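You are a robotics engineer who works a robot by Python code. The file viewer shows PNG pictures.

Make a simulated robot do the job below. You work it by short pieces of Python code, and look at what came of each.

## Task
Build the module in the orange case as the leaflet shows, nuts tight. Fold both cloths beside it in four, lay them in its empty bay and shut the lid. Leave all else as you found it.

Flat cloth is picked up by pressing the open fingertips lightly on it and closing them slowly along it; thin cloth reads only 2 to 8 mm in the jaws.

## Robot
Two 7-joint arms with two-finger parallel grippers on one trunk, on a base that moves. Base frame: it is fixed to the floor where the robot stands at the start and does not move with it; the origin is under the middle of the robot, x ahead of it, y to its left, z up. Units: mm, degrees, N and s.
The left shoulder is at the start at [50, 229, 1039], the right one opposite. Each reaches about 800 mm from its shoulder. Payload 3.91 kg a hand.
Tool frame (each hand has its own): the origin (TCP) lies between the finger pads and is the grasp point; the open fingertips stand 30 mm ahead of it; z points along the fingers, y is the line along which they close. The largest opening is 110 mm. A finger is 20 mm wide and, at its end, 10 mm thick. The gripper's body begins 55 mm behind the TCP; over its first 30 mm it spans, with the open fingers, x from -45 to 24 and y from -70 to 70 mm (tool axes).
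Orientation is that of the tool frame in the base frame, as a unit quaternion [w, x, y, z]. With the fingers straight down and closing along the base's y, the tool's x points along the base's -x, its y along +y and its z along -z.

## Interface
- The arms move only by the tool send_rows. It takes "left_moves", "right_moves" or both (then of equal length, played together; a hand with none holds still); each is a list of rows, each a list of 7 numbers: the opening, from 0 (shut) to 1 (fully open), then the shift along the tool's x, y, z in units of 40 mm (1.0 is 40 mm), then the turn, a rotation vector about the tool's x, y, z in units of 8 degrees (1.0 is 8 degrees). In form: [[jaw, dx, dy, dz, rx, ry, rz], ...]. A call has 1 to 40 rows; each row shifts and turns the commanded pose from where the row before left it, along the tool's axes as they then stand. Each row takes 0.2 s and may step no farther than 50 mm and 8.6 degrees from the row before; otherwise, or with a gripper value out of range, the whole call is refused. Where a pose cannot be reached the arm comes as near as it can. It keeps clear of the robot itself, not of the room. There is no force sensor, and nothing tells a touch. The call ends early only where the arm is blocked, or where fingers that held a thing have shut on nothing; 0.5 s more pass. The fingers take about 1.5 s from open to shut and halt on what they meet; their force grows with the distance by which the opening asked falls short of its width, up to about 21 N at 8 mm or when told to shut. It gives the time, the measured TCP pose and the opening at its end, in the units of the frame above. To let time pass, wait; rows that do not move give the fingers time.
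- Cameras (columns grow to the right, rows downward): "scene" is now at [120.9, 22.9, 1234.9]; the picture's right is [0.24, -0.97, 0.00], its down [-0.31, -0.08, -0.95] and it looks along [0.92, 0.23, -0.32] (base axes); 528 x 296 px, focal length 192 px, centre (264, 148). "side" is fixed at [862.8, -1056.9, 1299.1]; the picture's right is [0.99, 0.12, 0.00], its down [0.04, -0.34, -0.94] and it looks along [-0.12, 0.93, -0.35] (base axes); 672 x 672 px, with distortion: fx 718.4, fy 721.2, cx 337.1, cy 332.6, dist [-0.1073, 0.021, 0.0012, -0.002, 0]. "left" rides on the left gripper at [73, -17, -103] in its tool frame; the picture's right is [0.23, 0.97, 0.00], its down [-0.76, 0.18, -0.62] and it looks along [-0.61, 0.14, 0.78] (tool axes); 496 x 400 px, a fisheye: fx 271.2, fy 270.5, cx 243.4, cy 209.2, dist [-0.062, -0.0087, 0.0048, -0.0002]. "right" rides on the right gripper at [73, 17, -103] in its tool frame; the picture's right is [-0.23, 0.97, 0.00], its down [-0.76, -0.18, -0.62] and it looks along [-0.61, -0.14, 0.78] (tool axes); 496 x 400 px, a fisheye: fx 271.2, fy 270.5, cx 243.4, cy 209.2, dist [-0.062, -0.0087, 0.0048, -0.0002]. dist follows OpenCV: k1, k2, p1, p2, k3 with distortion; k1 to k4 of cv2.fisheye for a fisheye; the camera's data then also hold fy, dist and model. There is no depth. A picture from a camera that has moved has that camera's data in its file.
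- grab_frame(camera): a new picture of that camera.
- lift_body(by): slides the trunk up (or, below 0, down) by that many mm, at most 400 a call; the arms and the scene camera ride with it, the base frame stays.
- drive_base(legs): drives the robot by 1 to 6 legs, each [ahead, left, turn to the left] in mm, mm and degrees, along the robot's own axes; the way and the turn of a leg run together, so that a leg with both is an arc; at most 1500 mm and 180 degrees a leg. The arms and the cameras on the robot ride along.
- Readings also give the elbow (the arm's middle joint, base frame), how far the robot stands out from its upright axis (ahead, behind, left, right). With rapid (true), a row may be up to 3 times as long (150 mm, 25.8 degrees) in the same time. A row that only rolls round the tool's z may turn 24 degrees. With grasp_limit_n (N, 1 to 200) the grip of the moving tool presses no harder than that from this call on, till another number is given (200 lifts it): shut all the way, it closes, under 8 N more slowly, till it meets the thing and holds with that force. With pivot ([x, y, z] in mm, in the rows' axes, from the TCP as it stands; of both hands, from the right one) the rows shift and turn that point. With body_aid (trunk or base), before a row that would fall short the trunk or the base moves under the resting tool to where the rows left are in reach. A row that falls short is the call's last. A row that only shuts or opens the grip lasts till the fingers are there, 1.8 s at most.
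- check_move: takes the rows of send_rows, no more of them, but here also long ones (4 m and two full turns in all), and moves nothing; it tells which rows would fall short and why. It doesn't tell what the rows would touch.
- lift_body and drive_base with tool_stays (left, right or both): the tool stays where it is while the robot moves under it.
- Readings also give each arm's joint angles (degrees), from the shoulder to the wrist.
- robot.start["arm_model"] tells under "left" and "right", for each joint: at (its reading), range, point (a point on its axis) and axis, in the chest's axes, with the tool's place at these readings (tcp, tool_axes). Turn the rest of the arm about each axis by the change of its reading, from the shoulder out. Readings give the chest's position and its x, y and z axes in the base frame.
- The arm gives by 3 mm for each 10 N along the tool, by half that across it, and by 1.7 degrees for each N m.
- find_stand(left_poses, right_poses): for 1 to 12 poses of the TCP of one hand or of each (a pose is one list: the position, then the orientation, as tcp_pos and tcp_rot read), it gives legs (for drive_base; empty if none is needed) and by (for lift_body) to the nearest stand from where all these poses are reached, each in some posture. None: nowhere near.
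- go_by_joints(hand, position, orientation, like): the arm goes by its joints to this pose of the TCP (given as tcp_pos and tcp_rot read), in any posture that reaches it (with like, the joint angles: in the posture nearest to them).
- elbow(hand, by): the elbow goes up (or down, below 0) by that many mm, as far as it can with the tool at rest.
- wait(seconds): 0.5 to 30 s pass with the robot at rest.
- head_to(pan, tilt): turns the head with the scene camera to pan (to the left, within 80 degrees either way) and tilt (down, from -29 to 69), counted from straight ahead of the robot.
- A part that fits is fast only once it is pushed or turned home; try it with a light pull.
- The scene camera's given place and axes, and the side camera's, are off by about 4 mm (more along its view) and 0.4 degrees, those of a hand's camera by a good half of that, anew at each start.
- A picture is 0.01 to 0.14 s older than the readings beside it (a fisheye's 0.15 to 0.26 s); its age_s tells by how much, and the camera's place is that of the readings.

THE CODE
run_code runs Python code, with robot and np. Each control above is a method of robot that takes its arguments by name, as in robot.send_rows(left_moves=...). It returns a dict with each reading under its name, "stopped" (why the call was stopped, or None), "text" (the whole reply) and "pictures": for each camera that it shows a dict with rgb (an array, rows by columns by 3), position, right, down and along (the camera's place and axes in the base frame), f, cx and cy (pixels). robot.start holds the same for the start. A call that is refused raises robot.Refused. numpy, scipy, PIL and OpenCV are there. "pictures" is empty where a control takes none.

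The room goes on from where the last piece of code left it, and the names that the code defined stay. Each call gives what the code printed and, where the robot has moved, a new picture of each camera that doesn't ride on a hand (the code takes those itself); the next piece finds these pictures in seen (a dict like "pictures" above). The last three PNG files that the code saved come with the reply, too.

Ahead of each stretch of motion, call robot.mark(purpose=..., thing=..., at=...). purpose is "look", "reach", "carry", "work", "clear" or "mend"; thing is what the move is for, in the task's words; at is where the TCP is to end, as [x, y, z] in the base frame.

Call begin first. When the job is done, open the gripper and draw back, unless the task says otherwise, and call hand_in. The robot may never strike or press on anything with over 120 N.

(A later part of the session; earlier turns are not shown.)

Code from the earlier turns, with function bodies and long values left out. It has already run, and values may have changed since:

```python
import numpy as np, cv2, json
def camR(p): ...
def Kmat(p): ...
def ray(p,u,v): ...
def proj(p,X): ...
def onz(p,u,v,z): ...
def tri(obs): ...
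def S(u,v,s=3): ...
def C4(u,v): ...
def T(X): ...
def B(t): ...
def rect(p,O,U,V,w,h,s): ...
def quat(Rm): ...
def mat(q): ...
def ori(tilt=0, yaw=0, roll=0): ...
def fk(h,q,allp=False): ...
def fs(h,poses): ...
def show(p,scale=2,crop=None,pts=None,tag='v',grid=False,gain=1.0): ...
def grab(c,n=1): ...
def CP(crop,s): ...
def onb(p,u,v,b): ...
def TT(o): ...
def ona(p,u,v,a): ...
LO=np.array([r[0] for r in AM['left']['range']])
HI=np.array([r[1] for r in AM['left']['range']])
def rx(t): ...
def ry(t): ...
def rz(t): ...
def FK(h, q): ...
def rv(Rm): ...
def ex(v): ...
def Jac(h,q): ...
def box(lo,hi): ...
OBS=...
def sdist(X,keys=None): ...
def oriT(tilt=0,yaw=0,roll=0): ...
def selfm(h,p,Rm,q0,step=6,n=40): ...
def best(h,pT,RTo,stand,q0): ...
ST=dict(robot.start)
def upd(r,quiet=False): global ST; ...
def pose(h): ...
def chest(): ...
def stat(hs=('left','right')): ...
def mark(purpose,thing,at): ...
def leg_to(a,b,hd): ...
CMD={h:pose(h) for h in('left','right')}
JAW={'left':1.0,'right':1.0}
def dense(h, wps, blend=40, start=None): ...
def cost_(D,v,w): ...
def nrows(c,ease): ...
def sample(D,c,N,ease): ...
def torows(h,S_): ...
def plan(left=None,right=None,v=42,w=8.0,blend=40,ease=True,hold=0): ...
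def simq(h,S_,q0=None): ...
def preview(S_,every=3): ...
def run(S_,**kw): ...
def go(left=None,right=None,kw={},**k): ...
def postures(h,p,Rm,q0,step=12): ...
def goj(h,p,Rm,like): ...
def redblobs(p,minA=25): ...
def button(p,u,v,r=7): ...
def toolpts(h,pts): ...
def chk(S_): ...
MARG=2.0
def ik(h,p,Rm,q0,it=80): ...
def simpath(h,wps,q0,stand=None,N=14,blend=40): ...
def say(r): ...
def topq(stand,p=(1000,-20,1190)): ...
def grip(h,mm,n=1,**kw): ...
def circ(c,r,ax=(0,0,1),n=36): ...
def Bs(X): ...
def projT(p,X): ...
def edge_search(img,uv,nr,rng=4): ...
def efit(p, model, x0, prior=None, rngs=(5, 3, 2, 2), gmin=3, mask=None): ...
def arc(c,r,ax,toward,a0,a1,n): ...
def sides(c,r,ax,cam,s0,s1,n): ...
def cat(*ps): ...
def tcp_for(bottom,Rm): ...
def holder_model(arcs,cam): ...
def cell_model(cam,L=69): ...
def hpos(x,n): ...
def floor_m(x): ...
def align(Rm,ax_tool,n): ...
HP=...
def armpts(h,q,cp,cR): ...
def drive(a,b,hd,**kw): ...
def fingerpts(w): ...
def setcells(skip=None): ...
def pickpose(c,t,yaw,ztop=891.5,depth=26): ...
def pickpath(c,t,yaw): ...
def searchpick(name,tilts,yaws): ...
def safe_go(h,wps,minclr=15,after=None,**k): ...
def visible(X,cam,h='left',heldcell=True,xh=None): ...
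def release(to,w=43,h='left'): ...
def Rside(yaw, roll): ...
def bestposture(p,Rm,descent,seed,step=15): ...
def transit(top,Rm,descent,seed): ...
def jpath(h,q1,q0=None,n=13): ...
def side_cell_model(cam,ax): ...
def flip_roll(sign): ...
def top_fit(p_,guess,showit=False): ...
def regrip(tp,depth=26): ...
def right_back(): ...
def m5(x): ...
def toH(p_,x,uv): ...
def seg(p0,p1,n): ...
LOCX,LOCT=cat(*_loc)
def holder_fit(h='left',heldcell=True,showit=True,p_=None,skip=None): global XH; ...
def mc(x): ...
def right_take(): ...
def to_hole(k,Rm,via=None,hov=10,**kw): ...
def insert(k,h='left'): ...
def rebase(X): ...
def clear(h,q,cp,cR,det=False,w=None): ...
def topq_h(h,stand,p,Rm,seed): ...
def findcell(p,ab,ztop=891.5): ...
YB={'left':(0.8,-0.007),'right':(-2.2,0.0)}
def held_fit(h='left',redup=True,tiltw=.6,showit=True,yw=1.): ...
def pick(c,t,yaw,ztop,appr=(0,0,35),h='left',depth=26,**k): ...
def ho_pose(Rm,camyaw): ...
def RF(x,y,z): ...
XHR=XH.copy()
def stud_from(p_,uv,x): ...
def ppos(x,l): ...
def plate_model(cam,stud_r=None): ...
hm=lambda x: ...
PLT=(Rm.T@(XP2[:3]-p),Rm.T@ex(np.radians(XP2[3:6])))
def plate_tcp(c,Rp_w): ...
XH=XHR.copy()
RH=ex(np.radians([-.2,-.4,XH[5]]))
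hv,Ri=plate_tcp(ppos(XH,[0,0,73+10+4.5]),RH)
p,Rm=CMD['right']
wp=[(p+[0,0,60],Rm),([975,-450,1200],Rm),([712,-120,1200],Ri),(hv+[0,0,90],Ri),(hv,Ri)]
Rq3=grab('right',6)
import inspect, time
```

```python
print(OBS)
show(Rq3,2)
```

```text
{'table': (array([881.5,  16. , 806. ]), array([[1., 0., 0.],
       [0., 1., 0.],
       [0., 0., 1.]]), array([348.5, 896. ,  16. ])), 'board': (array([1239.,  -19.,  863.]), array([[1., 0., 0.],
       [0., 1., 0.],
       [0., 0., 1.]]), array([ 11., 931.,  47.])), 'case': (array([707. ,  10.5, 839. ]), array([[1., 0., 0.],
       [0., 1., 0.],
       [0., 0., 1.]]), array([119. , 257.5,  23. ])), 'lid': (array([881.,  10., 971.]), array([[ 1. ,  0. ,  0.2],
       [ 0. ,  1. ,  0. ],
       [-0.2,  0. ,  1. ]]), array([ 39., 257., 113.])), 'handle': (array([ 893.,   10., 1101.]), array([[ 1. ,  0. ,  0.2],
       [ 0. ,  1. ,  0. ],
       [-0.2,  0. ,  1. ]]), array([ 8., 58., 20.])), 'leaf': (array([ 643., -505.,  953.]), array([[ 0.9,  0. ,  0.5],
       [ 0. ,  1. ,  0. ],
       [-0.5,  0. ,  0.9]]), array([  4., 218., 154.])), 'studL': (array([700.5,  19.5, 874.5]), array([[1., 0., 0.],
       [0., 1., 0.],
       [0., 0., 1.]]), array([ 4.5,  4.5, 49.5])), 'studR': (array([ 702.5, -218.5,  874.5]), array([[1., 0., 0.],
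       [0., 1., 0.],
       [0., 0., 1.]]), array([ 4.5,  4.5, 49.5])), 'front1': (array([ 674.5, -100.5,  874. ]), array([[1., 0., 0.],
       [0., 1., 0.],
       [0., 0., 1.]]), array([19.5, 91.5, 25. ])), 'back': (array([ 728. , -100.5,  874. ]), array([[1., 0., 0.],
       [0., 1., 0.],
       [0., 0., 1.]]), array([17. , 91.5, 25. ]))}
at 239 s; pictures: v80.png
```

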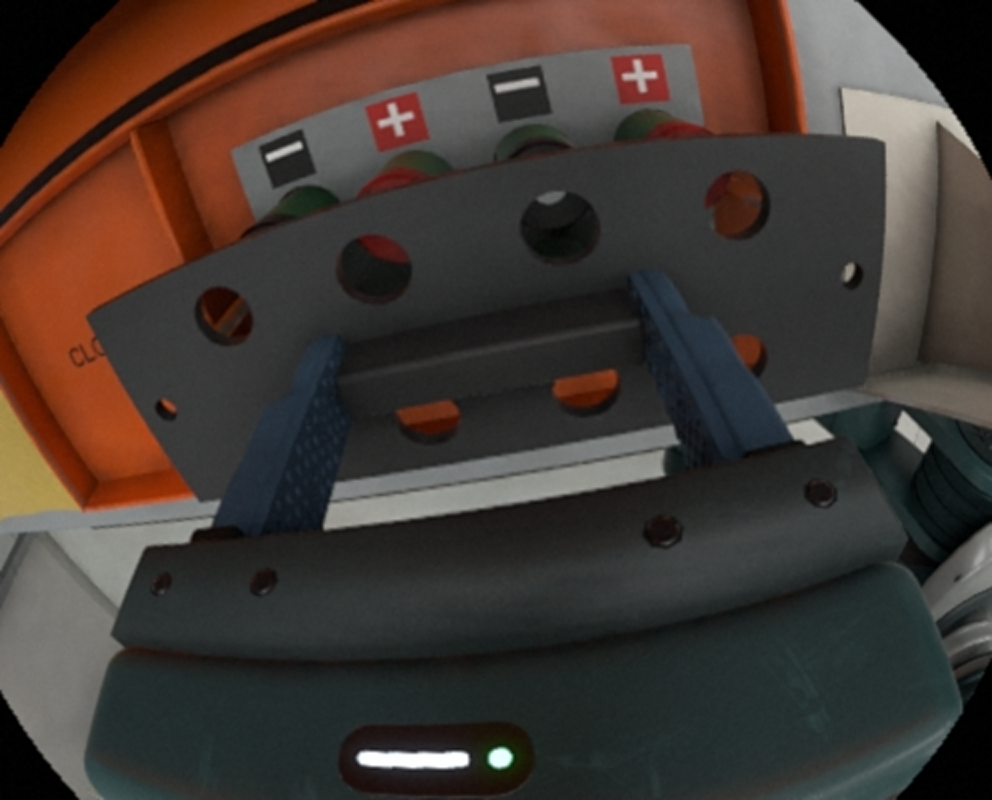

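```python
np.set_printoptions(precision=2,suppress=True)
sel=LOCX[:,0]>45
print(sel.sum(), LOCX[sel].min(0), LOCX[sel].max(0))
def fullb(x):
    Rm=ex(np.radians(x[3:6])); return (x[:3]+LOCX[sel]@Rm.T,LOCT[sel]@Rm.T)
for zs in (3,0.3):
    x=XHR[:6].copy()
    for rngs in[(4,3),(2,1.5,1.5)]:
        x,e,tg=efit(Rq3,fullb,x,prior=lambda x:np.r_[(x[2]-XHR[2])*zs,(x[3:5]-XHR[3:5])*3],rngs=rngs)
    print(zs,x,e,len(tg))
    if zs==3: XB=x.copy()
show(Rq3,3,(90,10,380,130),pts=projT(Rq3,fullb(XB)[0]))
p,Rm=pose('right'); print(p,Rm); print(PLT)
c=p+Rm@PLT[0]; Rp=Rm@PLT[1]
print('plate centre',c,'rot',np.degrees(rv(Rp)))
for x in (XHR,XB):
    for s in (1,-1):
        st=ppos(x,[0,s*119.4,73]); ho=c+Rp@np.array([0,s*119.4,-4])
        print(s,'stud',st,'hole',ho,'d',st-ho)
print(CMD['right'])
```

```text
50 [  46.7 -100.     0. ] [ 72. 100.   0.]
3 [ 698.65 -100.74  847.69   -0.45   -0.72    0.34] 0.15 50
0.3 [ 698.65 -100.74  847.78   -0.46   -0.7     0.34] 0.15 50
[697.44 -99.36 964.4 ] [[ 1.    0.01  0.01]
 [ 0.01 -1.   -0.  ]
 [ 0.01  0.   -1.  ]]
(array([-0.16, -1.16, 28.83]), array([[ 1.,  0., -0.],
       [ 0., -1.,  0.],
       [-0., -0., -1.]]))
plate centre [697.5  -98.29 935.57] rot [-0.07 -0.54  0.28]
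1 stud [697.24  20.36 919.78] hole [696.95  21.1  931.43] d [  0.29  -0.74 -11.65]
-1 stud [ 698.76 -218.43  921.55] hole [ 698.13 -217.69  931.71] d [  0.63  -0.74 -10.16]
1 stud [697.01  19.23 919.73] hole [696.95  21.1  931.43] d [  0.06  -1.87 -11.69]
-1 stud [ 698.44 -219.56  921.63] hole [ 698.13 -217.69  931.71] d [  0.31  -1.86 -10.08]
(array([697.83, -99.93, 964.  ]), array([[ 1.  ,  0.01,  0.01],
       [ 0.01, -1.  , -0.01],
       [ 0.01,  0.01, -1.  ]]))
at 239 s; pictures: v81.png
```

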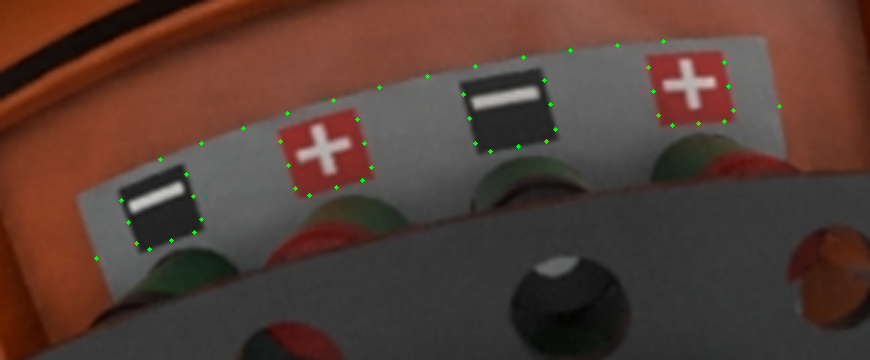

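```python
Lq=grab('left',5); Sq=grab('side',5); Hq=grab('scene',5)
pts=np.array([ppos(XHR,[0,s*119.4,73]) for s in (1,-1)])
show(Lq,2,pts=projT(Lq,pts))
show(Hq,2,pts=projT(Hq,pts))
show(Sq,1,pts=projT(Sq,pts))
```

```text
at 239 s; pictures: v82.png, v83.png, v84.png
```

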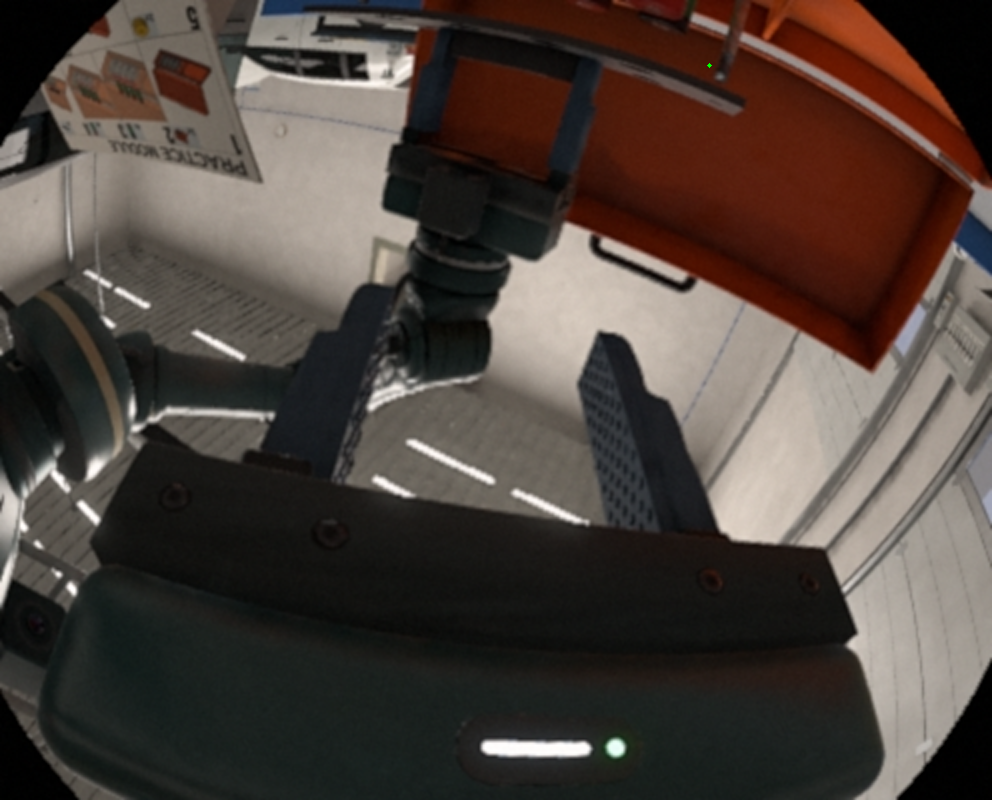

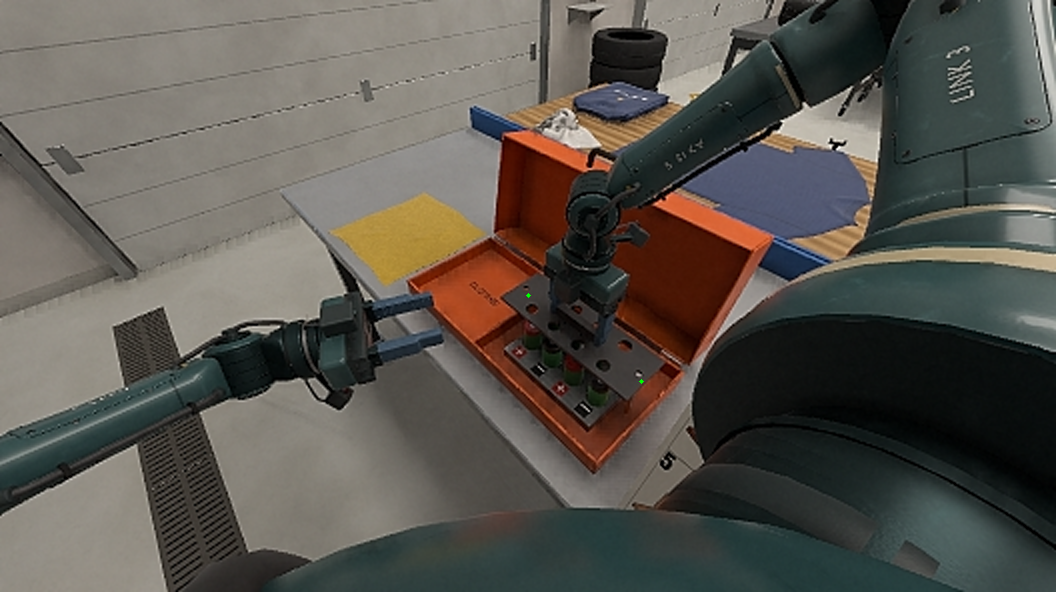

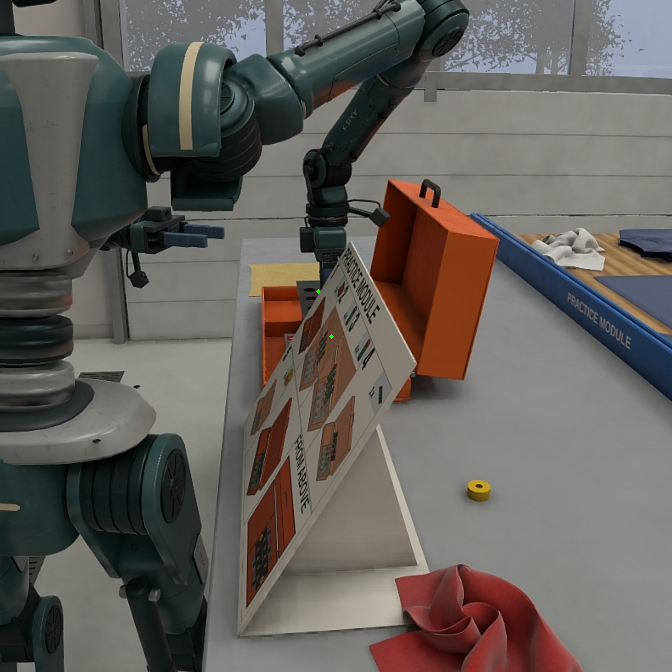

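```python
c0,R0=CMD['right']
tgt=c0+np.array([0.2,-1.8,-16])
mark('carry','plate',tgt+[0,0,-18])
r=go(right=[(c0+[0.2,-1.8,-5],R0,0),(tgt,R0,0)],v=4,blend=3,hold=2)
p,Rm=pose('right'); print(p-tgt, np.degrees(rv(Rm@R0.T)), ST['right_width'])
Lq=grab('left',5); Rq4=grab('right',5)
show(Lq,5,(280,0,420,100),gain=1.5); show(Rq4,2)
```

```text
[-0.16  0.63  0.1 ] [ 0.02 -0.13 -0.09] 79.6
at 241 s; pictures: scene, side, v85.png, v86.png
```

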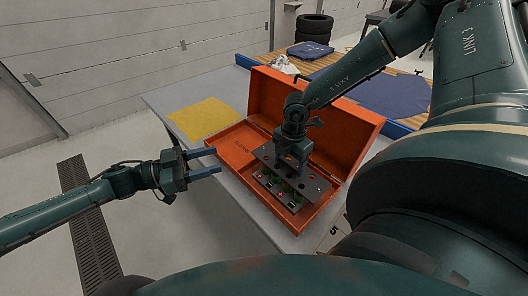

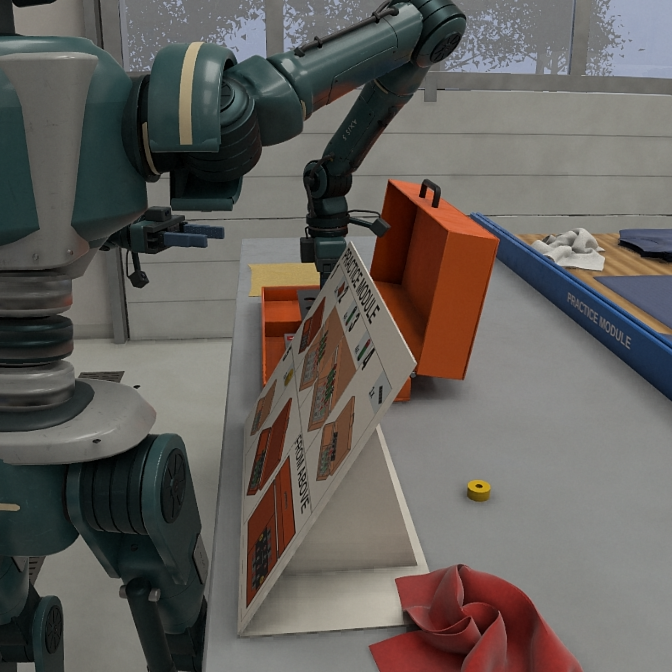

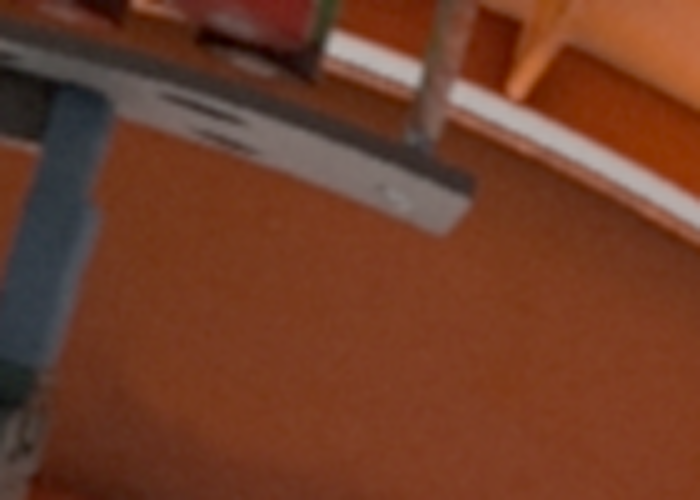

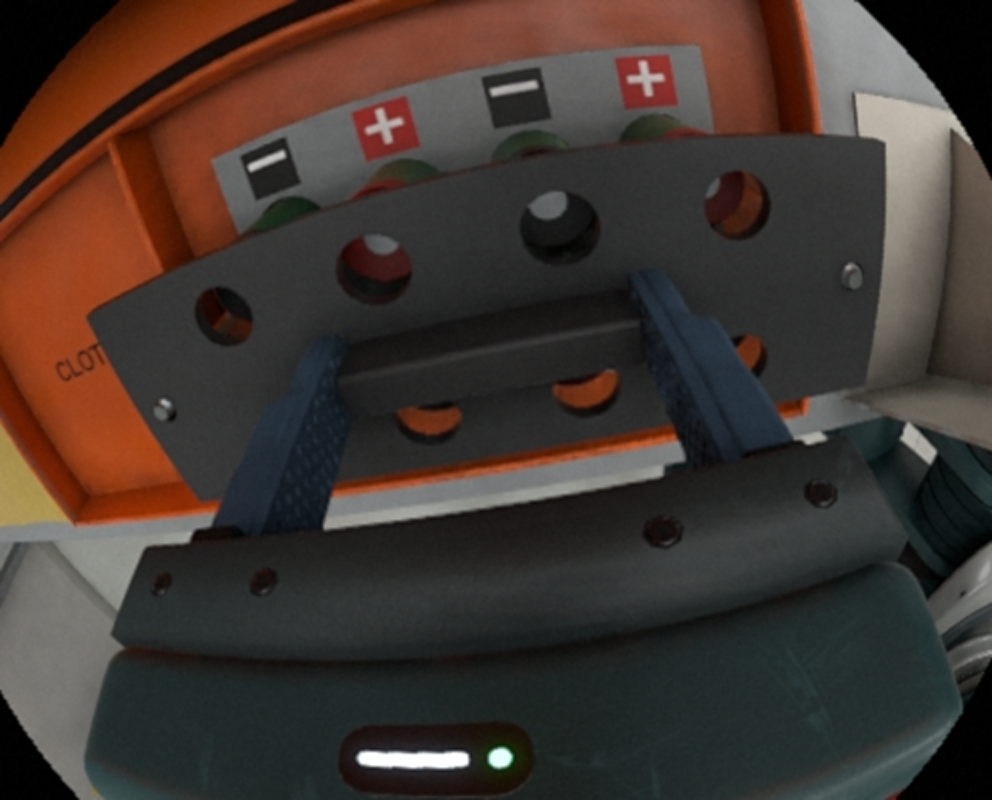

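```python
c0,R0=CMD['right']
tgt=np.r_[c0[:2],928.5]
r=go(right=[(tgt,R0,0)],v=5,blend=3,hold=2)
p,Rm=pose('right'); print(p,p-tgt, np.degrees(rv(Rm@R0.T)), ST['right_width'])
Lq=grab('left',5); Rq5=grab('right',5)
show(Lq,5,(280,0,420,100),gain=1.5); show(Rq5,2)
```

```text
right off by [0.05 0.69 2.8 ] 0.3 deg
[ 698.09 -101.05  931.3 ] [0.05 0.69 2.8 ] [-0.17  0.24  0.03] 79.6
at 243 s; pictures: scene, side, v87.png, v88.png
```

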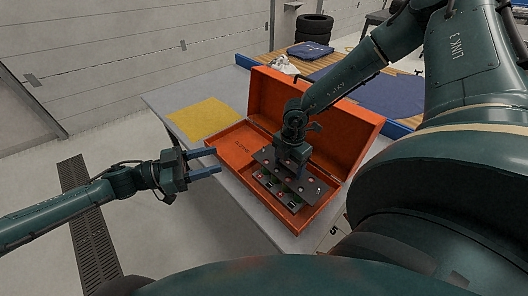

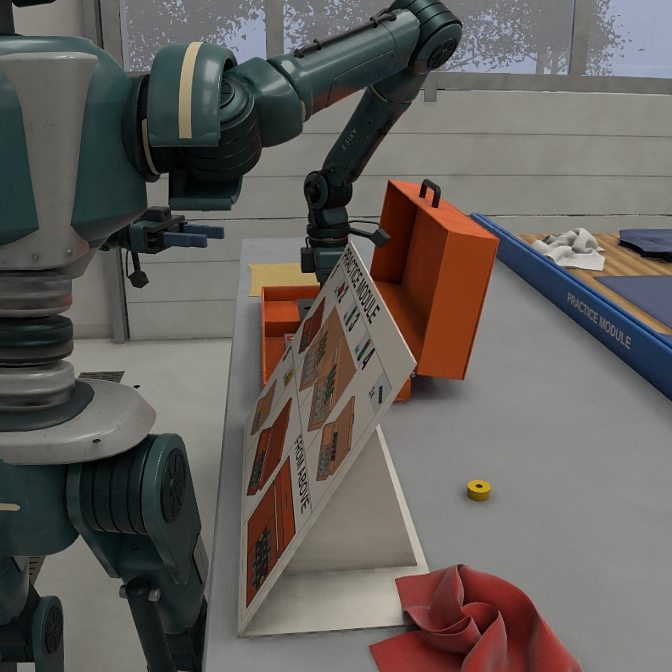

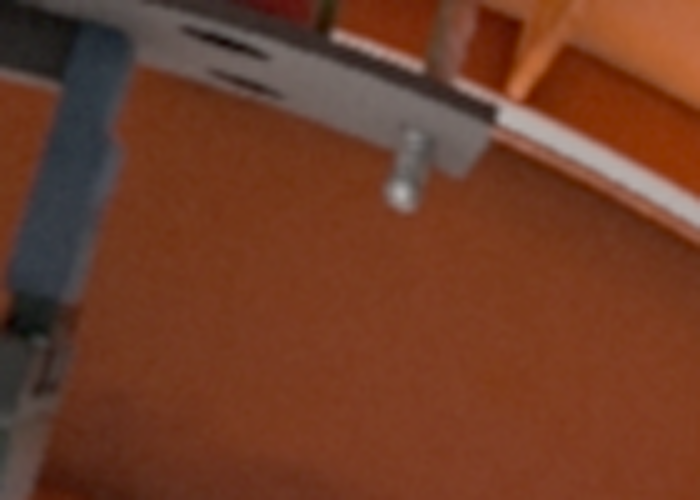

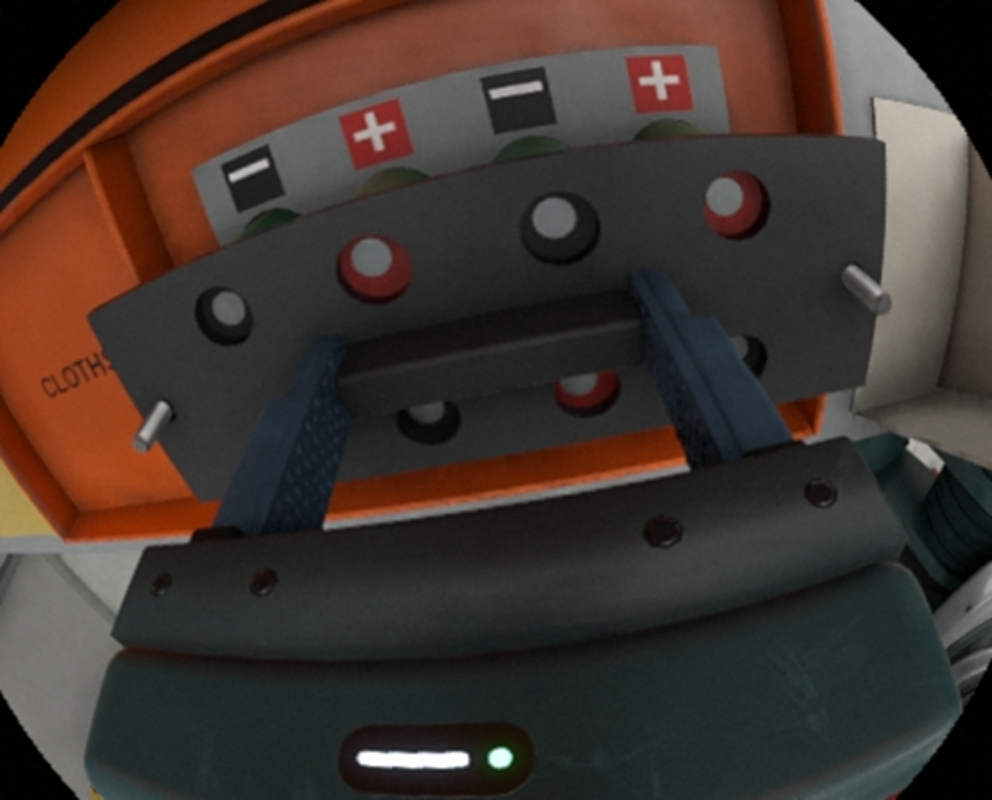

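```python
OBS['plate']=(np.array([698.,-100,875]),np.eye(3),np.array([45.,135,28]))
for k in('front1','back'): OBS.pop(k,None)
q0=ST['right_joint angles']; c0,R0=CMD['right']
N1=np.array([849,-501,838.])
def turnwps(p0,p1,y0,y1,j=None,n=None):
    n=n or max(1,int(np.ceil(abs(y1-y0)/100)))
    return [(np.array(p0)+(np.array(p1)-np.array(p0))*i/n,oriT(0,y0+(y1-y0)*i/n,180),j) for i in range(1,n+1)]
for y1 in (0,30,60,90,120,150):
    wps=[([700,-101,1000],R0,95),([740,-170,1075],oriT(0,y1*.2,180),80),([830,-330,1100],oriT(0,y1*.5,180),70),([849,-490,1020],oriT(0,y1*.85,180),60),([849,-501,905],oriT(0,y1,180),60)]
    r=simpath('right',wps,q0); r2=simpath('right',[([849,-501,855],None,60)],r[0])
    print(y1,say(r),'|',say(r2))
```

```text
0 [-50. 123. -75. 119.  94.  37. -92.] e252.3 (-8, 'leaf', 5) | [-50. 114. -68. 113. 100.  30. -98.] e0.0 (71, 'leaf', 19)
30 [ -49.  123.  -76.  119.   94.   37. -122.] e252.3 (-8, 'leaf', 5) | [ -50.  114.  -68.  113.  100.   30. -128.] e0.0 (71, 'leaf', 19)
60 [ -49.  123.  -76.  119.   94.   37. -152.] e252.3 (-8, 'leaf', 5) | [ -49.  114.  -69.  113.  100.   30. -158.] e0.0 (71, 'leaf', 19)
90 [   2.  122. -102.  119.   66.    9. -170.] e75.9 (4, 'leaf', 5) | [  23.  116. -116.  113.   62.   -0. -170.] e0.0 (71, 'leaf', 19)
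120 [  12.  124. -107.  119.   34.    5. -170.] e46.6 (27, 'plate', 'finger') | [  23.  116. -115.  113.   32.   -0. -170.] e0.0 (76, 'leaf', 19)
150 [  16.  125. -109.  119.    2.    4. -170.] e218.6 (-34, 'leaf', 19) | [  23.  116. -115.  113.    2.   -0. -170.] e0.0 (67, 'leaf', 39)
at 243 s; pictures: none, as the robot has not moved
```

```python
print(MARG, HP)
cp,cR=chest()
def trace(h,wps,q0,blend=40,stand=None,every=1):
    if stand: cp=np.array([stand[0],stand[1],stand[3]],float); cR=rz(np.radians(stand[2]))
    else: cp,cR=chest()
    q=np.array(q0,float); p,Rm=FK(h,q)[:2]; st=(p@cR.T+cp,cR@Rm)
    D=dense(h,wps,blend,start=st); c=cost_(D,40,8)
    for i,(p,Rm,j) in enumerate(sample(D,c,max(nrows(c,True),3),True)):
        q,e=ik(h,cR.T@(p-cp),cR.T@Rm,q); cl=clear(h,q,cp,cR,True); P=FK(h,q)[2]
        if i%every==0: print(p.round(),q.round(),round(e,1),round(cl[0]),cl[1:],'E',(P[3]@cR.T+cp).round(),'d',round(np.linalg.norm(P[4]-P[0])))
    return q
y1=0
wps=[([700,-101,1000],R0,95),([740,-170,1075],oriT(0,y1*.2,180),80),([830,-330,1100],oriT(0,y1*.5,180),70),([849,-490,1020],oriT(0,y1*.85,180),60),([849,-501,905],oriT(0,y1,180),60)]
trace('right',wps,q0);
for q in postures('right',[849,-501,905],oriT(0,0,180),[-50,123,-75,119,94,37,-92]): 
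    P=FK('right',q)[2]; print(q.round(),(P[3]@cR.T+cp).round(),clear('right',q,cp,cR,True))
```

```text
2.0 [[ -22.  -70.  -55.]
 [ -22.  -70. -105.]
 [ -22.   70.  -55.]
 [ -22.   70. -105.]
 [  24.  -70.  -55.]
 [  24.  -70. -105.]
 [  24.   70.  -55.]
 [  24.   70. -105.]
 [ -48.  -30.  -58.]
 [ -48.  -30. -105.]
 [ -48.   30.  -58.]
 [ -48.   30. -105.]
 [  65.  -35.  -97.]
 [  65.  -35. -130.]
 [  65.    0.  -97.]
 [  65.    0. -130.]
 [  97.  -35.  -97.]
 [  97.  -35. -130.]
 [  97.    0.  -97.]
 [  97.    0. -130.]]
[ 699. -102.  950.] [-48. 129.  13. 117. -81.  43. 127.] 0.0 27 ('plate', 'finger') E [ 808. -275. 1359.] d 353
[ 701. -104.  988.] [-39. 127.  11. 119. -78.  49. 124.] 0.0 63 ('lid', 36) E [ 812. -301. 1374.] d 343
[ 711. -120. 1021.] [-28. 123.   6. 123. -76.  55. 121.] 0.0 62 ('lid', 36) E [ 821. -341. 1382.] d 328
[ 725. -144. 1047.] [-13. 119.  -3. 126. -75.  60. 117.] 0.0 68 ('lid', 36) E [ 828. -386. 1382.] d 314
[ 741. -171. 1069.] [  4. 119. -16. 128. -73.  63. 112.] 0.0 58 ('leaf', 20) E [ 824. -429. 1388.] d 301
[ 758. -203. 1080.] [ 16. 124. -30. 131. -70.  62. 105.] 0.0 46 ('leaf', 'finger') E [ 809. -467. 1404.] d 291
[ 777. -236. 1085.] [ 25. 130. -41. 132. -67.  60.  97.] 0.0 53 ('leaf', 'finger') E [ 789. -501. 1417.] d 284
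[ 795. -269. 1090.] [ 31. 135. -50. 133. -66.  60.  88.] 0.0 61 ('lid', 'finger') E [ 768. -531. 1425.] d 282
[ 814. -302. 1095.] [ 37. 140. -58. 132. -64.  60.  79.] 0.0 44 ('lid', 'finger') E [ 747. -558. 1428.] d 285
[ 828. -337. 1093.] [ 41. 144. -66. 131. -65.  60.  71.] 0.0 50 ('lid', 'finger') E [ 728. -580. 1427.] d 288
[ 835. -371. 1079.] [ 56. 145. -76. 132. -73.  67.  70.] 0.0 71 ('lid', 26) E [ 720. -625. 1382.] d 287
[ 839. -405. 1062.] [ 98. 145. -88. 131. -91. 100.  69.] 5.3 67 ('leaf', 5) E [ 715. -668. 1205.] d 290
[ 843. -439. 1045.] [ 117.  145.  -89.  142. -100.  113.   65.] 252.3 -8 ('leaf', 5) E [ 718. -644. 1130.] d 237
[ 847. -472. 1026.] [-51. 145. -90. 128.  77.  53. -76.] 0.5 75 ('leaf', 30) E [ 768. -243. 1393.] d 304
[ 849. -491.  994.] [-50. 138. -88. 126.  81.  49. -81.] 0.0 78 ('leaf', 31) E [ 794. -268. 1378.] d 314
[ 849. -496.  956.] [-50. 132. -82. 123.  87.  44. -86.] 0.0 80 ('leaf', 29) E [ 813. -290. 1362.] d 325
[ 849. -500.  918.] [-50. 125. -77. 120.  92.  39. -90.] 0.0 74 ('leaf', 19) E [ 830. -312. 1342.] d 338
[ 849. -501.  905.] [-50. 123. -75. 119.  94.  37. -92.] 0.0 72 ('leaf', 19) E [ 835. -320. 1335.] d 344
[  24.  126. -112.  119.  -52.    6.   31.] [ 802. -511. 1392.] (np.float64(82.21600769236547), 'leaf', 18)
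[  22.  126. -112.  119.  -43.    6.   23.] [ 804. -506. 1392.] (np.float64(84.93599368796966), 'leaf', 18)
[  20.  126. -111.  119.  -34.    5.   15.] [ 805. -501. 1392.] (np.float64(85.36034807177532), 'leaf', 14)
[  19.  125. -110.  119.  -26.    5.    7.] [ 806. -497. 1393.] (np.float64(85.48745852663063), 'leaf', 14)
[  18.  125. -110.  119.  -17.    4.   -1.] [ 808. -494. 1393.] (np.float64(85.59483734293583), 'leaf', 14)
[  17.  125. -110.  119.   -8.    4.  -10.] [ 809. -491. 1393.] (np.float64(85.69035576529414), 'leaf', 14)
[  16.  125. -109.  119.    0.    4.  -18.] [ 809. -488. 1393.] (np.float64(85.77934577561264), 'leaf', 14)
[  15.  124. -109.  119.    9.    4.  -26.] [ 810. -485. 1393.] (np.float64(83.83348094848714), 'leaf', 19)
[  14.  124. -108.  119.   17.    4.  -35.] [ 811. -482. 1393.] (np.float64(81.10768144135689), 'leaf', 19)
[  13.  124. -108.  119.   26.    5.  -43.] [ 812. -479. 1393.] (np.float64(78.64871253373018), 'leaf', 19)
[  11.  124. -107.  119.   35.    5.  -51.] [ 814. -475. 1392.] (np.float64(76.50945458980817), 'leaf', 19)
[  10.  124. -106.  119.   43.    6.  -59.] [ 815. -471. 1392.] (np.float64(74.73429251365097), 'leaf', 19)
[   8.  123. -105.  119.   52.    6.  -67.] [ 817. -465. 1392.] (np.float64(73.3560910095135), 'leaf', 19)
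[   5.  123. -104.  119.   60.    8.  -75.] [ 819. -456. 1391.] (np.float64(72.39323159512179), 'leaf', 19)
[   0.  122. -102.  119.   68.   10.  -81.] [ 822. -445. 1389.] (np.float64(71.89530851139557), 'leaf', 19)
[ -6. 122. -99. 119.  75.  13. -87.] [ 825. -428. 1386.] (np.float64(71.65408756159553), 'leaf', 19)
[-13. 121. -94. 119.  81.  17. -90.] [ 829. -408. 1380.] (np.float64(71.63544559054604), 'leaf', 19)
[-22. 121. -90. 119.  85.  22. -92.] [ 832. -386. 1372.] (np.float64(71.65350113326711), 'leaf', 19)
[-31. 121. -85. 119.  88.  27. -92.] [ 835. -364. 1362.] (np.float64(71.66614735554491), 'leaf', 19)
[-41. 122. -80. 119.  91.  32. -92.] [ 836. -341. 1349.] (np.float64(71.66834055728917), 'leaf', 19)
[-50. 123. -75. 119.  94.  37. -92.] [ 835. -320. 1334.] (np.float64(71.66326833992248), 'leaf', 19)
[-59. 125. -71. 119.  96.  43. -91.] [ 833. -298. 1317.] (np.float64(71.65562183621519), 'leaf', 19)
at 243 s; pictures: none, as the robot has not moved
```

```python
for lean in (10,20):
  for y1 in (0,-30,-60,-90):
    wps=[([700,-101,1000],R0,95),([745,-170,1075],oriT(-lean*.4,y1*.2,180),80),([820,-330,1095],oriT(-lean,y1*.5,180),70),([845,-480,1000],oriT(-lean*.5,y1*.85,180),60),([849,-501,905],oriT(0,y1,180),60)]
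    r=simpath('right',wps,q0); r2=simpath('right',[([849,-501,855],None,60)],r[0])
    print(lean,y1,say(r),'|',say(r2))
lean=20;y1=-60
wps=[([700,-101,1000],R0,95),([745,-170,1075],oriT(-lean*.4,y1*.2,180),80),([820,-330,1095],oriT(-lean,y1*.5,180),70),([845,-480,1000],oriT(-lean*.5,y1*.85,180),60),([849,-501,905],oriT(0,y1,180),60)]
qq=trace('right',wps,q0)
```

```text
10 0 [  14.  124. -108.  119.   17.    4.  -35.] e6.6 (27, 'plate', 'finger') | [  23.  116. -115.  113.   18.   -0.  -35.] e0.0 (81, 'leaf', 14)
10 -30 [   5.  123. -104.  119. -120.   -8.  136.] e222.6 (17, 'leaf', 31) | [  23.  116. -116.  113. -118.    0.  131.] e0.0 (72, 'leaf', 18)
10 -60 [  -5.  122.  -99.  119. -105.  -13.  154.] e26.2 (27, 'plate', 'finger') | [   9.  113. -107.  113.  -88.   -7.  134.] e0.0 (71, 'leaf', 18)
10 -90 [-23. 119. -89. 120. -86. -22. 170.] e29.6 (27, 'plate', 'finger') | [-23. 112. -86. 114. -81. -19. 166.] e0.0 (64, 'leaf', 18)
20 0 [  39.  131. -118.  119.  -80.   16.   54.] e0.0 (27, 'plate', 'finger') | [  35.  119. -122.  113.  -92.    6.   71.] e0.0 (75, 'leaf', 18)
20 -30 [  20.  125. -111.  119.  -33.    5.   44.] e4.3 (27, 'plate', 'finger') | [  23.  116. -115.  113.  -32.   -0.   45.] e0.0 (81, 'leaf', 14)
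20 -60 [-64. 126. -69. 119. -82. -46. 149.] e14.9 (27, 'plate', 'finger') | [-64. 117. -60. 113. -78. -37. 144.] e0.0 (71, 'leaf', 18)
20 -90 [-23. 119. -89. 120. -86. -22. 170.] e97.8 (27, 'plate', 'finger') | [-23. 112. -86. 114. -81. -19. 166.] e0.0 (64, 'leaf', 18)
[ 699. -102.  951.] [-48. 129.  13. 117. -81.  43. 127.] 0.0 27 ('plate', 'finger') E [ 808. -276. 1359.] d 353
[ 702. -104.  990.] [-39. 127.  11. 119. -78.  49. 124.] 0.0 62 ('lid', 36) E [ 812. -303. 1375.] d 342
[ 713. -121. 1022.] [-26. 121.   5. 122. -74.  55. 121.] 0.0 55 ('lid', 38) E [ 826. -351. 1375.] d 331
[ 729. -146. 1049.] [ -7. 115.  -8. 124. -71.  61. 119.] 0.0 56 ('lid', 38) E [ 835. -404. 1367.] d 322
[ 746. -174. 1070.] [ 11. 118. -25. 125. -65.  61. 114.] 0.0 62 ('leaf', 20) E [ 826. -449. 1380.] d 316
[ 763. -208. 1080.] [ 23. 124. -40. 127. -58.  59. 107.] 0.0 40 ('leaf', 'finger') E [ 806. -489. 1397.] d 309
[ 779. -243. 1084.] [ 32. 130. -52. 127. -53.  58.  99.] 0.0 36 ('leaf', 'finger') E [ 785. -524. 1407.] d 307
[ 796. -278. 1089.] [ 38. 136. -62. 126. -49.  59.  91.] 0.0 43 ('lid', 'finger') E [ 764. -555. 1410.] d 311
[ 812. -314. 1091.] [ 43. 140. -70. 124. -45.  61.  85.] 0.0 35 ('lid', 'finger') E [ 745. -581. 1409.] d 321
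[ 823. -350. 1081.] [ 46. 144. -78. 124. -45.  60.  81.] 0.0 61 ('lid', 'finger') E [ 727. -598. 1410.] d 324
[ 829. -383. 1062.] [ 93. 145. -90. 124. -74.  90. 100.] 0.0 69 ('leaf', 20) E [ 715. -670. 1229.] d 321
[ 834. -416. 1041.] [ -64.  145.  -87.  122. -107.  -79.  153.] 14.9 64 ('leaf', 20) E [ 772. -213. 1346.] d 332
[ 840. -448. 1020.] [ -64.  142.  -87.  123. -104.  -73.  154.] 0.0 59 ('leaf', 20) E [ 782. -222. 1341.] d 326
[ 844. -476.  993.] [-64. 136. -84. 122. -99. -68. 153.] 0.0 65 ('leaf', 21) E [ 804. -247. 1330.] d 332
[ 847. -490.  957.] [-64. 132. -78. 121. -93. -59. 152.] 0.0 62 ('leaf', 21) E [ 816. -263. 1321.] d 335
[ 848. -498.  918.] [-64. 127. -71. 120. -85. -49. 150.] 0.0 76 ('leaf', 18) E [ 827. -280. 1310.] d 341
[ 849. -501.  905.] [-64. 126. -69. 119. -82. -46. 149.] 0.0 72 ('leaf', 18) E [ 832. -288. 1306.] d 344
at 243 s; pictures: none, as the robot has not moved
```

```python
def margins(h,wps,q0,blend=40):
    cp,cR=chest(); q=np.array(q0,float); p,Rm=FK(h,q)[:2]; st=(p@cR.T+cp,cR@Rm)
    D=dense(h,wps,blend,start=st); c=cost_(D,40,8); Q=[q]; em=0; cl=[]
    for p,Rm,j in sample(D,c,max(nrows(c,True),3),True):
        q,e=ik(h,cR.T@(p-cp),cR.T@Rm,q); Q.append(q); em=max(em,e); cl.append(clear(h,q,cp,cR))
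    Q=np.array(Q); return dict(q=q.round(),e=round(em,1),lim=round(min((Q-LO).min(),(HI-Q).min())),step=round(abs(np.diff(Q,axis=0)).max()),clr=round(min(cl[2:])),n=len(Q))
for lean in (15,25,30):
  for y1 in (0,20):
   for zt in (1075,1095):
    wps=[([700,-101,1000],R0,95),([755,-170,1065],oriT(-lean*.3,y1*.2,180),80),([795,-300,zt],oriT(-lean,y1*.5,180),70),([825,-400,985],oriT(-lean*.7,y1*.85,180),60),([849,-501,905],oriT(0,y1,180),60)]
    print(lean,y1,zt,margins('right',wps,q0))
```

```text
15 0 1075 {'q': array([  40.,  131., -118.,  119.,  -81.,   17.,   54.]), 'e': np.float64(0.0), 'lim': 10, 'step': 18, 'clr': 30, 'n': 17}
15 0 1095 {'q': array([  42.,  132., -119.,  119.,  -82.,   19.,   55.]), 'e': np.float64(0.0), 'lim': 9, 'step': 18, 'clr': 35, 'n': 17}
15 20 1075 {'q': array([  43.,  132., -119.,  119.,  -83.,   20.,   35.]), 'e': np.float64(0.0), 'lim': 11, 'step': 18, 'clr': 40, 'n': 17}
15 20 1095 {'q': array([  45.,  133., -119.,  119.,  -84.,   21.,   36.]), 'e': np.float64(0.0), 'lim': 11, 'step': 18, 'clr': 42, 'n': 17}
25 0 1075 {'q': array([  36.,  130., -117.,  119.,  -77.,   14.,   52.]), 'e': np.float64(0.0), 'lim': 13, 'step': 18, 'clr': 21, 'n': 17}
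25 0 1095 {'q': array([  38.,  130., -117.,  119.,  -79.,   16.,   53.]), 'e': np.float64(0.0), 'lim': 12, 'step': 19, 'clr': 29, 'n': 17}
25 20 1075 {'q': array([  39.,  131., -118.,  119.,  -80.,   17.,   34.]), 'e': np.float64(0.0), 'lim': 14, 'step': 18, 'clr': 33, 'n': 17}
25 20 1095 {'q': array([  41.,  132., -118.,  119.,  -82.,   18.,   35.]), 'e': np.float64(0.0), 'lim': 13, 'step': 19, 'clr': 35, 'n': 17}
30 0 1075 {'q': array([  33.,  129., -116.,  119.,  -74.,   12.,   50.]), 'e': np.float64(0.0), 'lim': 13, 'step': 18, 'clr': 16, 'n': 17}
30 0 1095 {'q': array([  35.,  130., -117.,  119.,  -76.,   14.,   51.]), 'e': np.float64(0.0), 'lim': 13, 'step': 19, 'clr': 25, 'n': 17}
30 20 1075 {'q': array([  37.,  130., -117.,  119.,  -78.,   15.,   33.]), 'e': np.float64(0.0), 'lim': 14, 'step': 18, 'clr': 30, 'n': 17}
30 20 1095 {'q': array([  39.,  131., -118.,  119.,  -80.,   17.,   34.]), 'e': np.float64(0.0), 'lim': 14, 'step': 19, 'clr': 32, 'n': 17}
at 243 s; pictures: none, as the robot has not moved
```

```python
STUD={'L':np.array([697.5,19.4,920.5]),'R':np.array([698.8,-219.4,921])}
mark('clear','plate',[700,-101,1000])
p=pose('right')[0]; c0,R0=CMD['right']
run({'right':[(np.r_[c0[:2],930.8],R0,96)]*2}); print(ST['right_width'])
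lean=15;y1=45;zt=1095
wps=[([700,-101,1000],R0,96),([755,-170,1065],oriT(-lean*.3,y1*.2,180),80),([795,-300,zt],oriT(-lean,y1*.5,180),70),([825,-400,985],oriT(-lean*.7,y1*.85,180),60),([849,-501,895],oriT(0,y1,180),56)]
print(margins('right',wps,ST['right_joint angles']))
mark('reach','nut',[849,-501,895])
if ST['right_width']>88 and safe_go('right',wps,minclr=20,hold=2,v=38):
    Rn1=grab('right',5); show(Rn1,2,pts=projT(Rn1,[N1]))
```

```text
95.6
{'q': array([  47.,  132., -121.,  118.,  -87.,   21.,   13.]), 'e': np.float64(0.0), 'lim': 12, 'step': 18, 'clr': 44, 'n': 18}
sim [  47.  132. -121.  118.  -87.   21.   13.] e0.0 (27, 'plate', 'finger')
t 247.1 chest [ 318.71 -426.37 1239.6 ] hd 82.9 out [540.0, 300.0, 370.0, 620.0]
right [ 848.32 -501.27  895.1 ] w 56.7 z [   0.   -0. -100.] x [71. 71.  0.] q [  46.  132. -121.  118.  -87.   21.   13.] elb [ 774. -581. 1366.] clr 74 ('leaf', 18)
at 247 s; pictures: scene, side, v89.png
```

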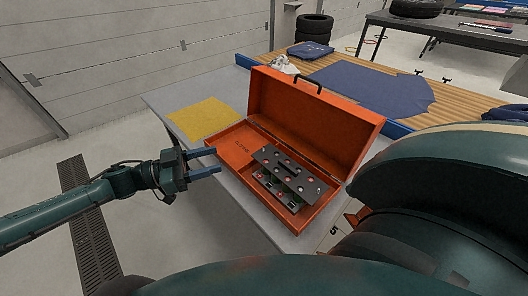

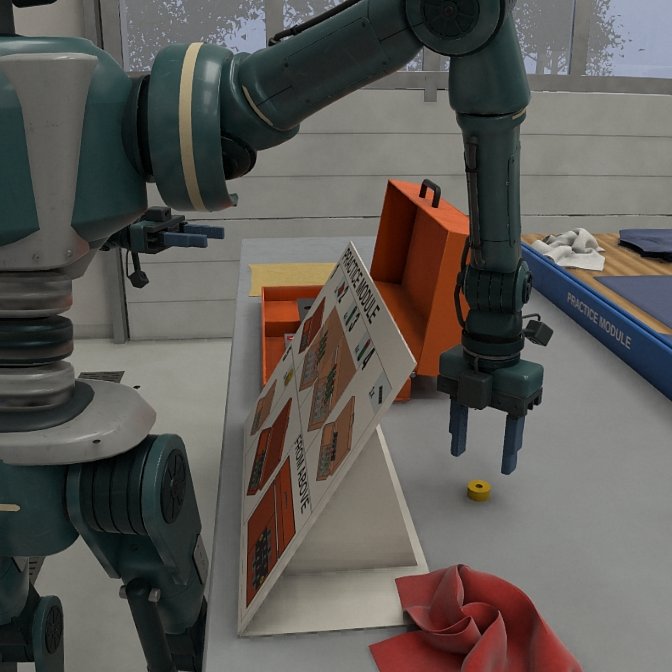

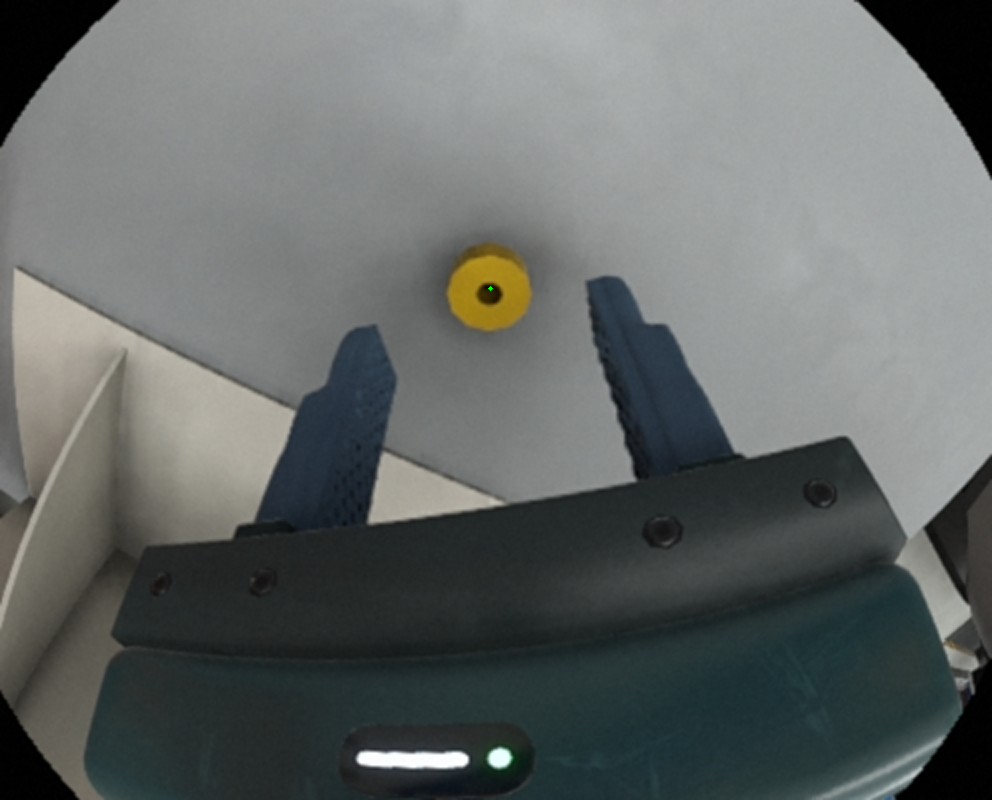

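```python
Sn1=grab('side',5)
def nutmodel(cam,H=16):
    def m(x):
        c=x[:3]; n=np.array([0,0,1.])
        return cat(arc(c,x[3],n,cam,80,280,20),arc(c,x[3],n,cam,-70,70,12),arc(c,x[4],n,cam,0,340,18))
    return m
cam=T(Rn1['position'])
x0=np.r_[onz(Rn1,244.3,146,838),15,4.3]
x,e,tg=efit(Rn1,nutmodel(cam),x0,prior=lambda x:np.r_[(x[2]-838)*3]); print(x,e)
show(Rn1,10,(210,110,280,175),pts=projT(Rn1,nutmodel(cam)(x)[0]))
p,Rm=pose('right'); w=ST['right_width']
F=p+np.array([[sx*10,s*(w/2+t),30] for sx in(-1,1) for s in(1,-1) for t in(0,10)])@Rm.T
show(Sn1,8,(435,420,535,515),pts=projT(Sn1,np.vstack([F,x[:3]])),grid=10)
```

```text
numpy/_core/fromnumeric.py:3860: RuntimeWarning: Mean of empty slice.
  return _methods._mean(a, axis=axis, dtype=dtype,
numpy/_core/_methods.py:144: RuntimeWarning: invalid value encountered in scalar divide
  ret = ret.dtype.type(ret / rcount)
[ 937.01 -302.66  838.     15.      4.3 ] nan
at 247 s; pictures: v90.png, v91.png
```

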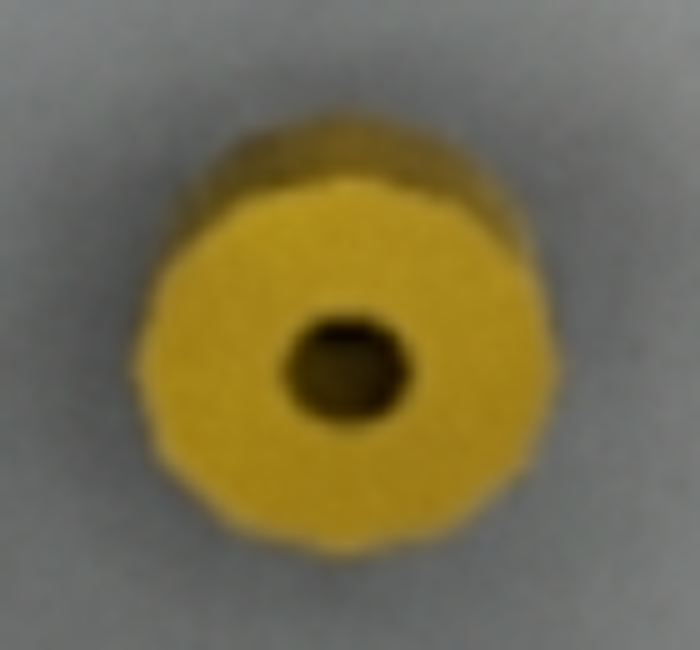

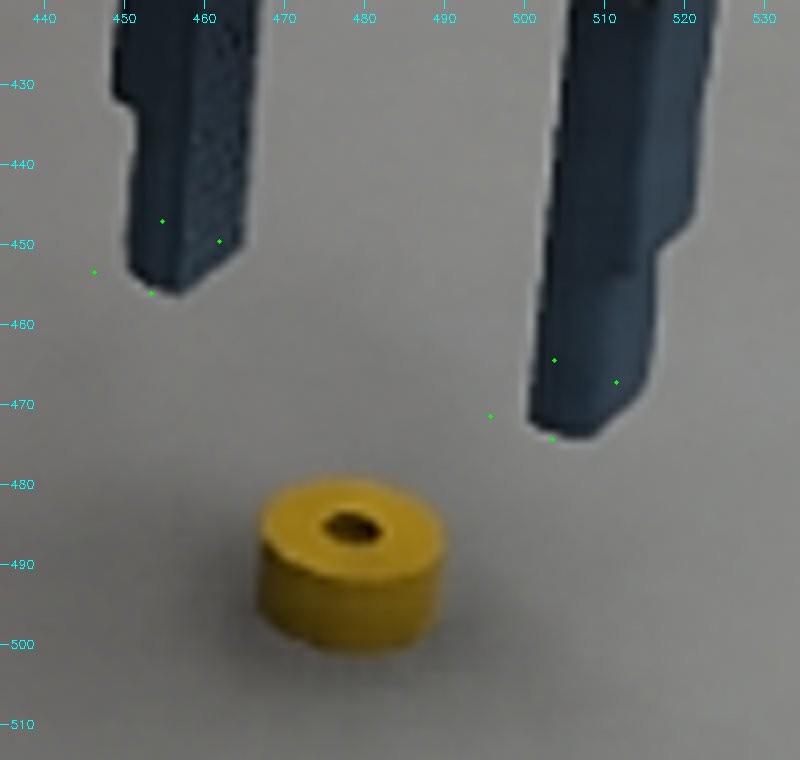

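```python
def oT(p,u,v,z): return T(onz(p,u,v,z))
X,e=tri([(Rn1,244.2,146.5),(Sn1,478.4-3.8,485.5)]); print(T(X),e)
x0=np.r_[oT(Rn1,244.3,146.5,838),15,4.3]
x,e,tg=efit(Rn1,nutmodel(cam),x0,prior=lambda x:np.r_[(x[2]-T(X)[2])*3]); print(x,e)
XN=x
print(T(tri([(Rn1,*projT(Rn1,x[:3]-[0,0,16])[0]),(Sn1,478.2-3.8,495.3)])[0]))
b=arc(x[:3]-[0,0,16],x[3],[0,0,1],cam,-80,80,12)[0]
show(Rn1,10,(210,110,280,175),pts=projT(Rn1,np.vstack([nutmodel(cam)(x)[0],b])))
print(YB)
```

```text
[ 845.17 -503.38  832.27] [0.5, 0.5]
[ 844.66 -503.21  832.27   14.01    4.13] 0.13
[ 845.97 -502.98  818.27]
{'left': (0.8, -0.007), 'right': (-0.6, -0.001)}
at 247 s; pictures: v92.png
```

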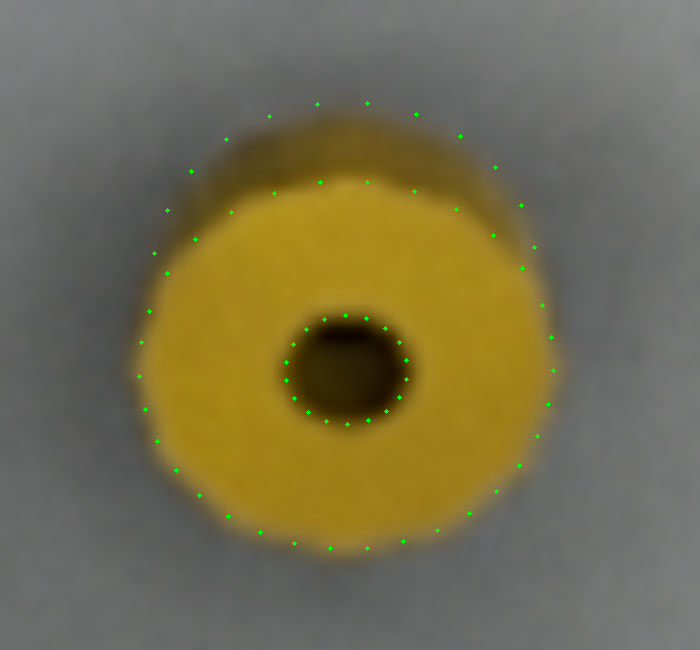

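```python
c0,R0=CMD['right']; off=c0-pose('right')[0]
tgt=np.array([844.9,-503.2,851.8])+np.r_[off[:2],0]
mark('reach','nut',tgt)
go(right=[(tgt+[0,0,20],R0,46),(tgt,R0,42)],v=14,blend=8)
grip('right',0,1)
print(pose('right')[0],CMD['right'][0])
Rn2=grab('right',5); Sn2=grab('side',5)
show(Rn2,6,(180,110,320,230)); show(Sn2,8,(435,430,535,515),grid=10)
```

```text
right width 25.9
[ 844.97 -502.05  852.3 ] [ 845.58 -502.93  851.8 ]
at 249 s; pictures: scene, side, v93.png, v94.png
```

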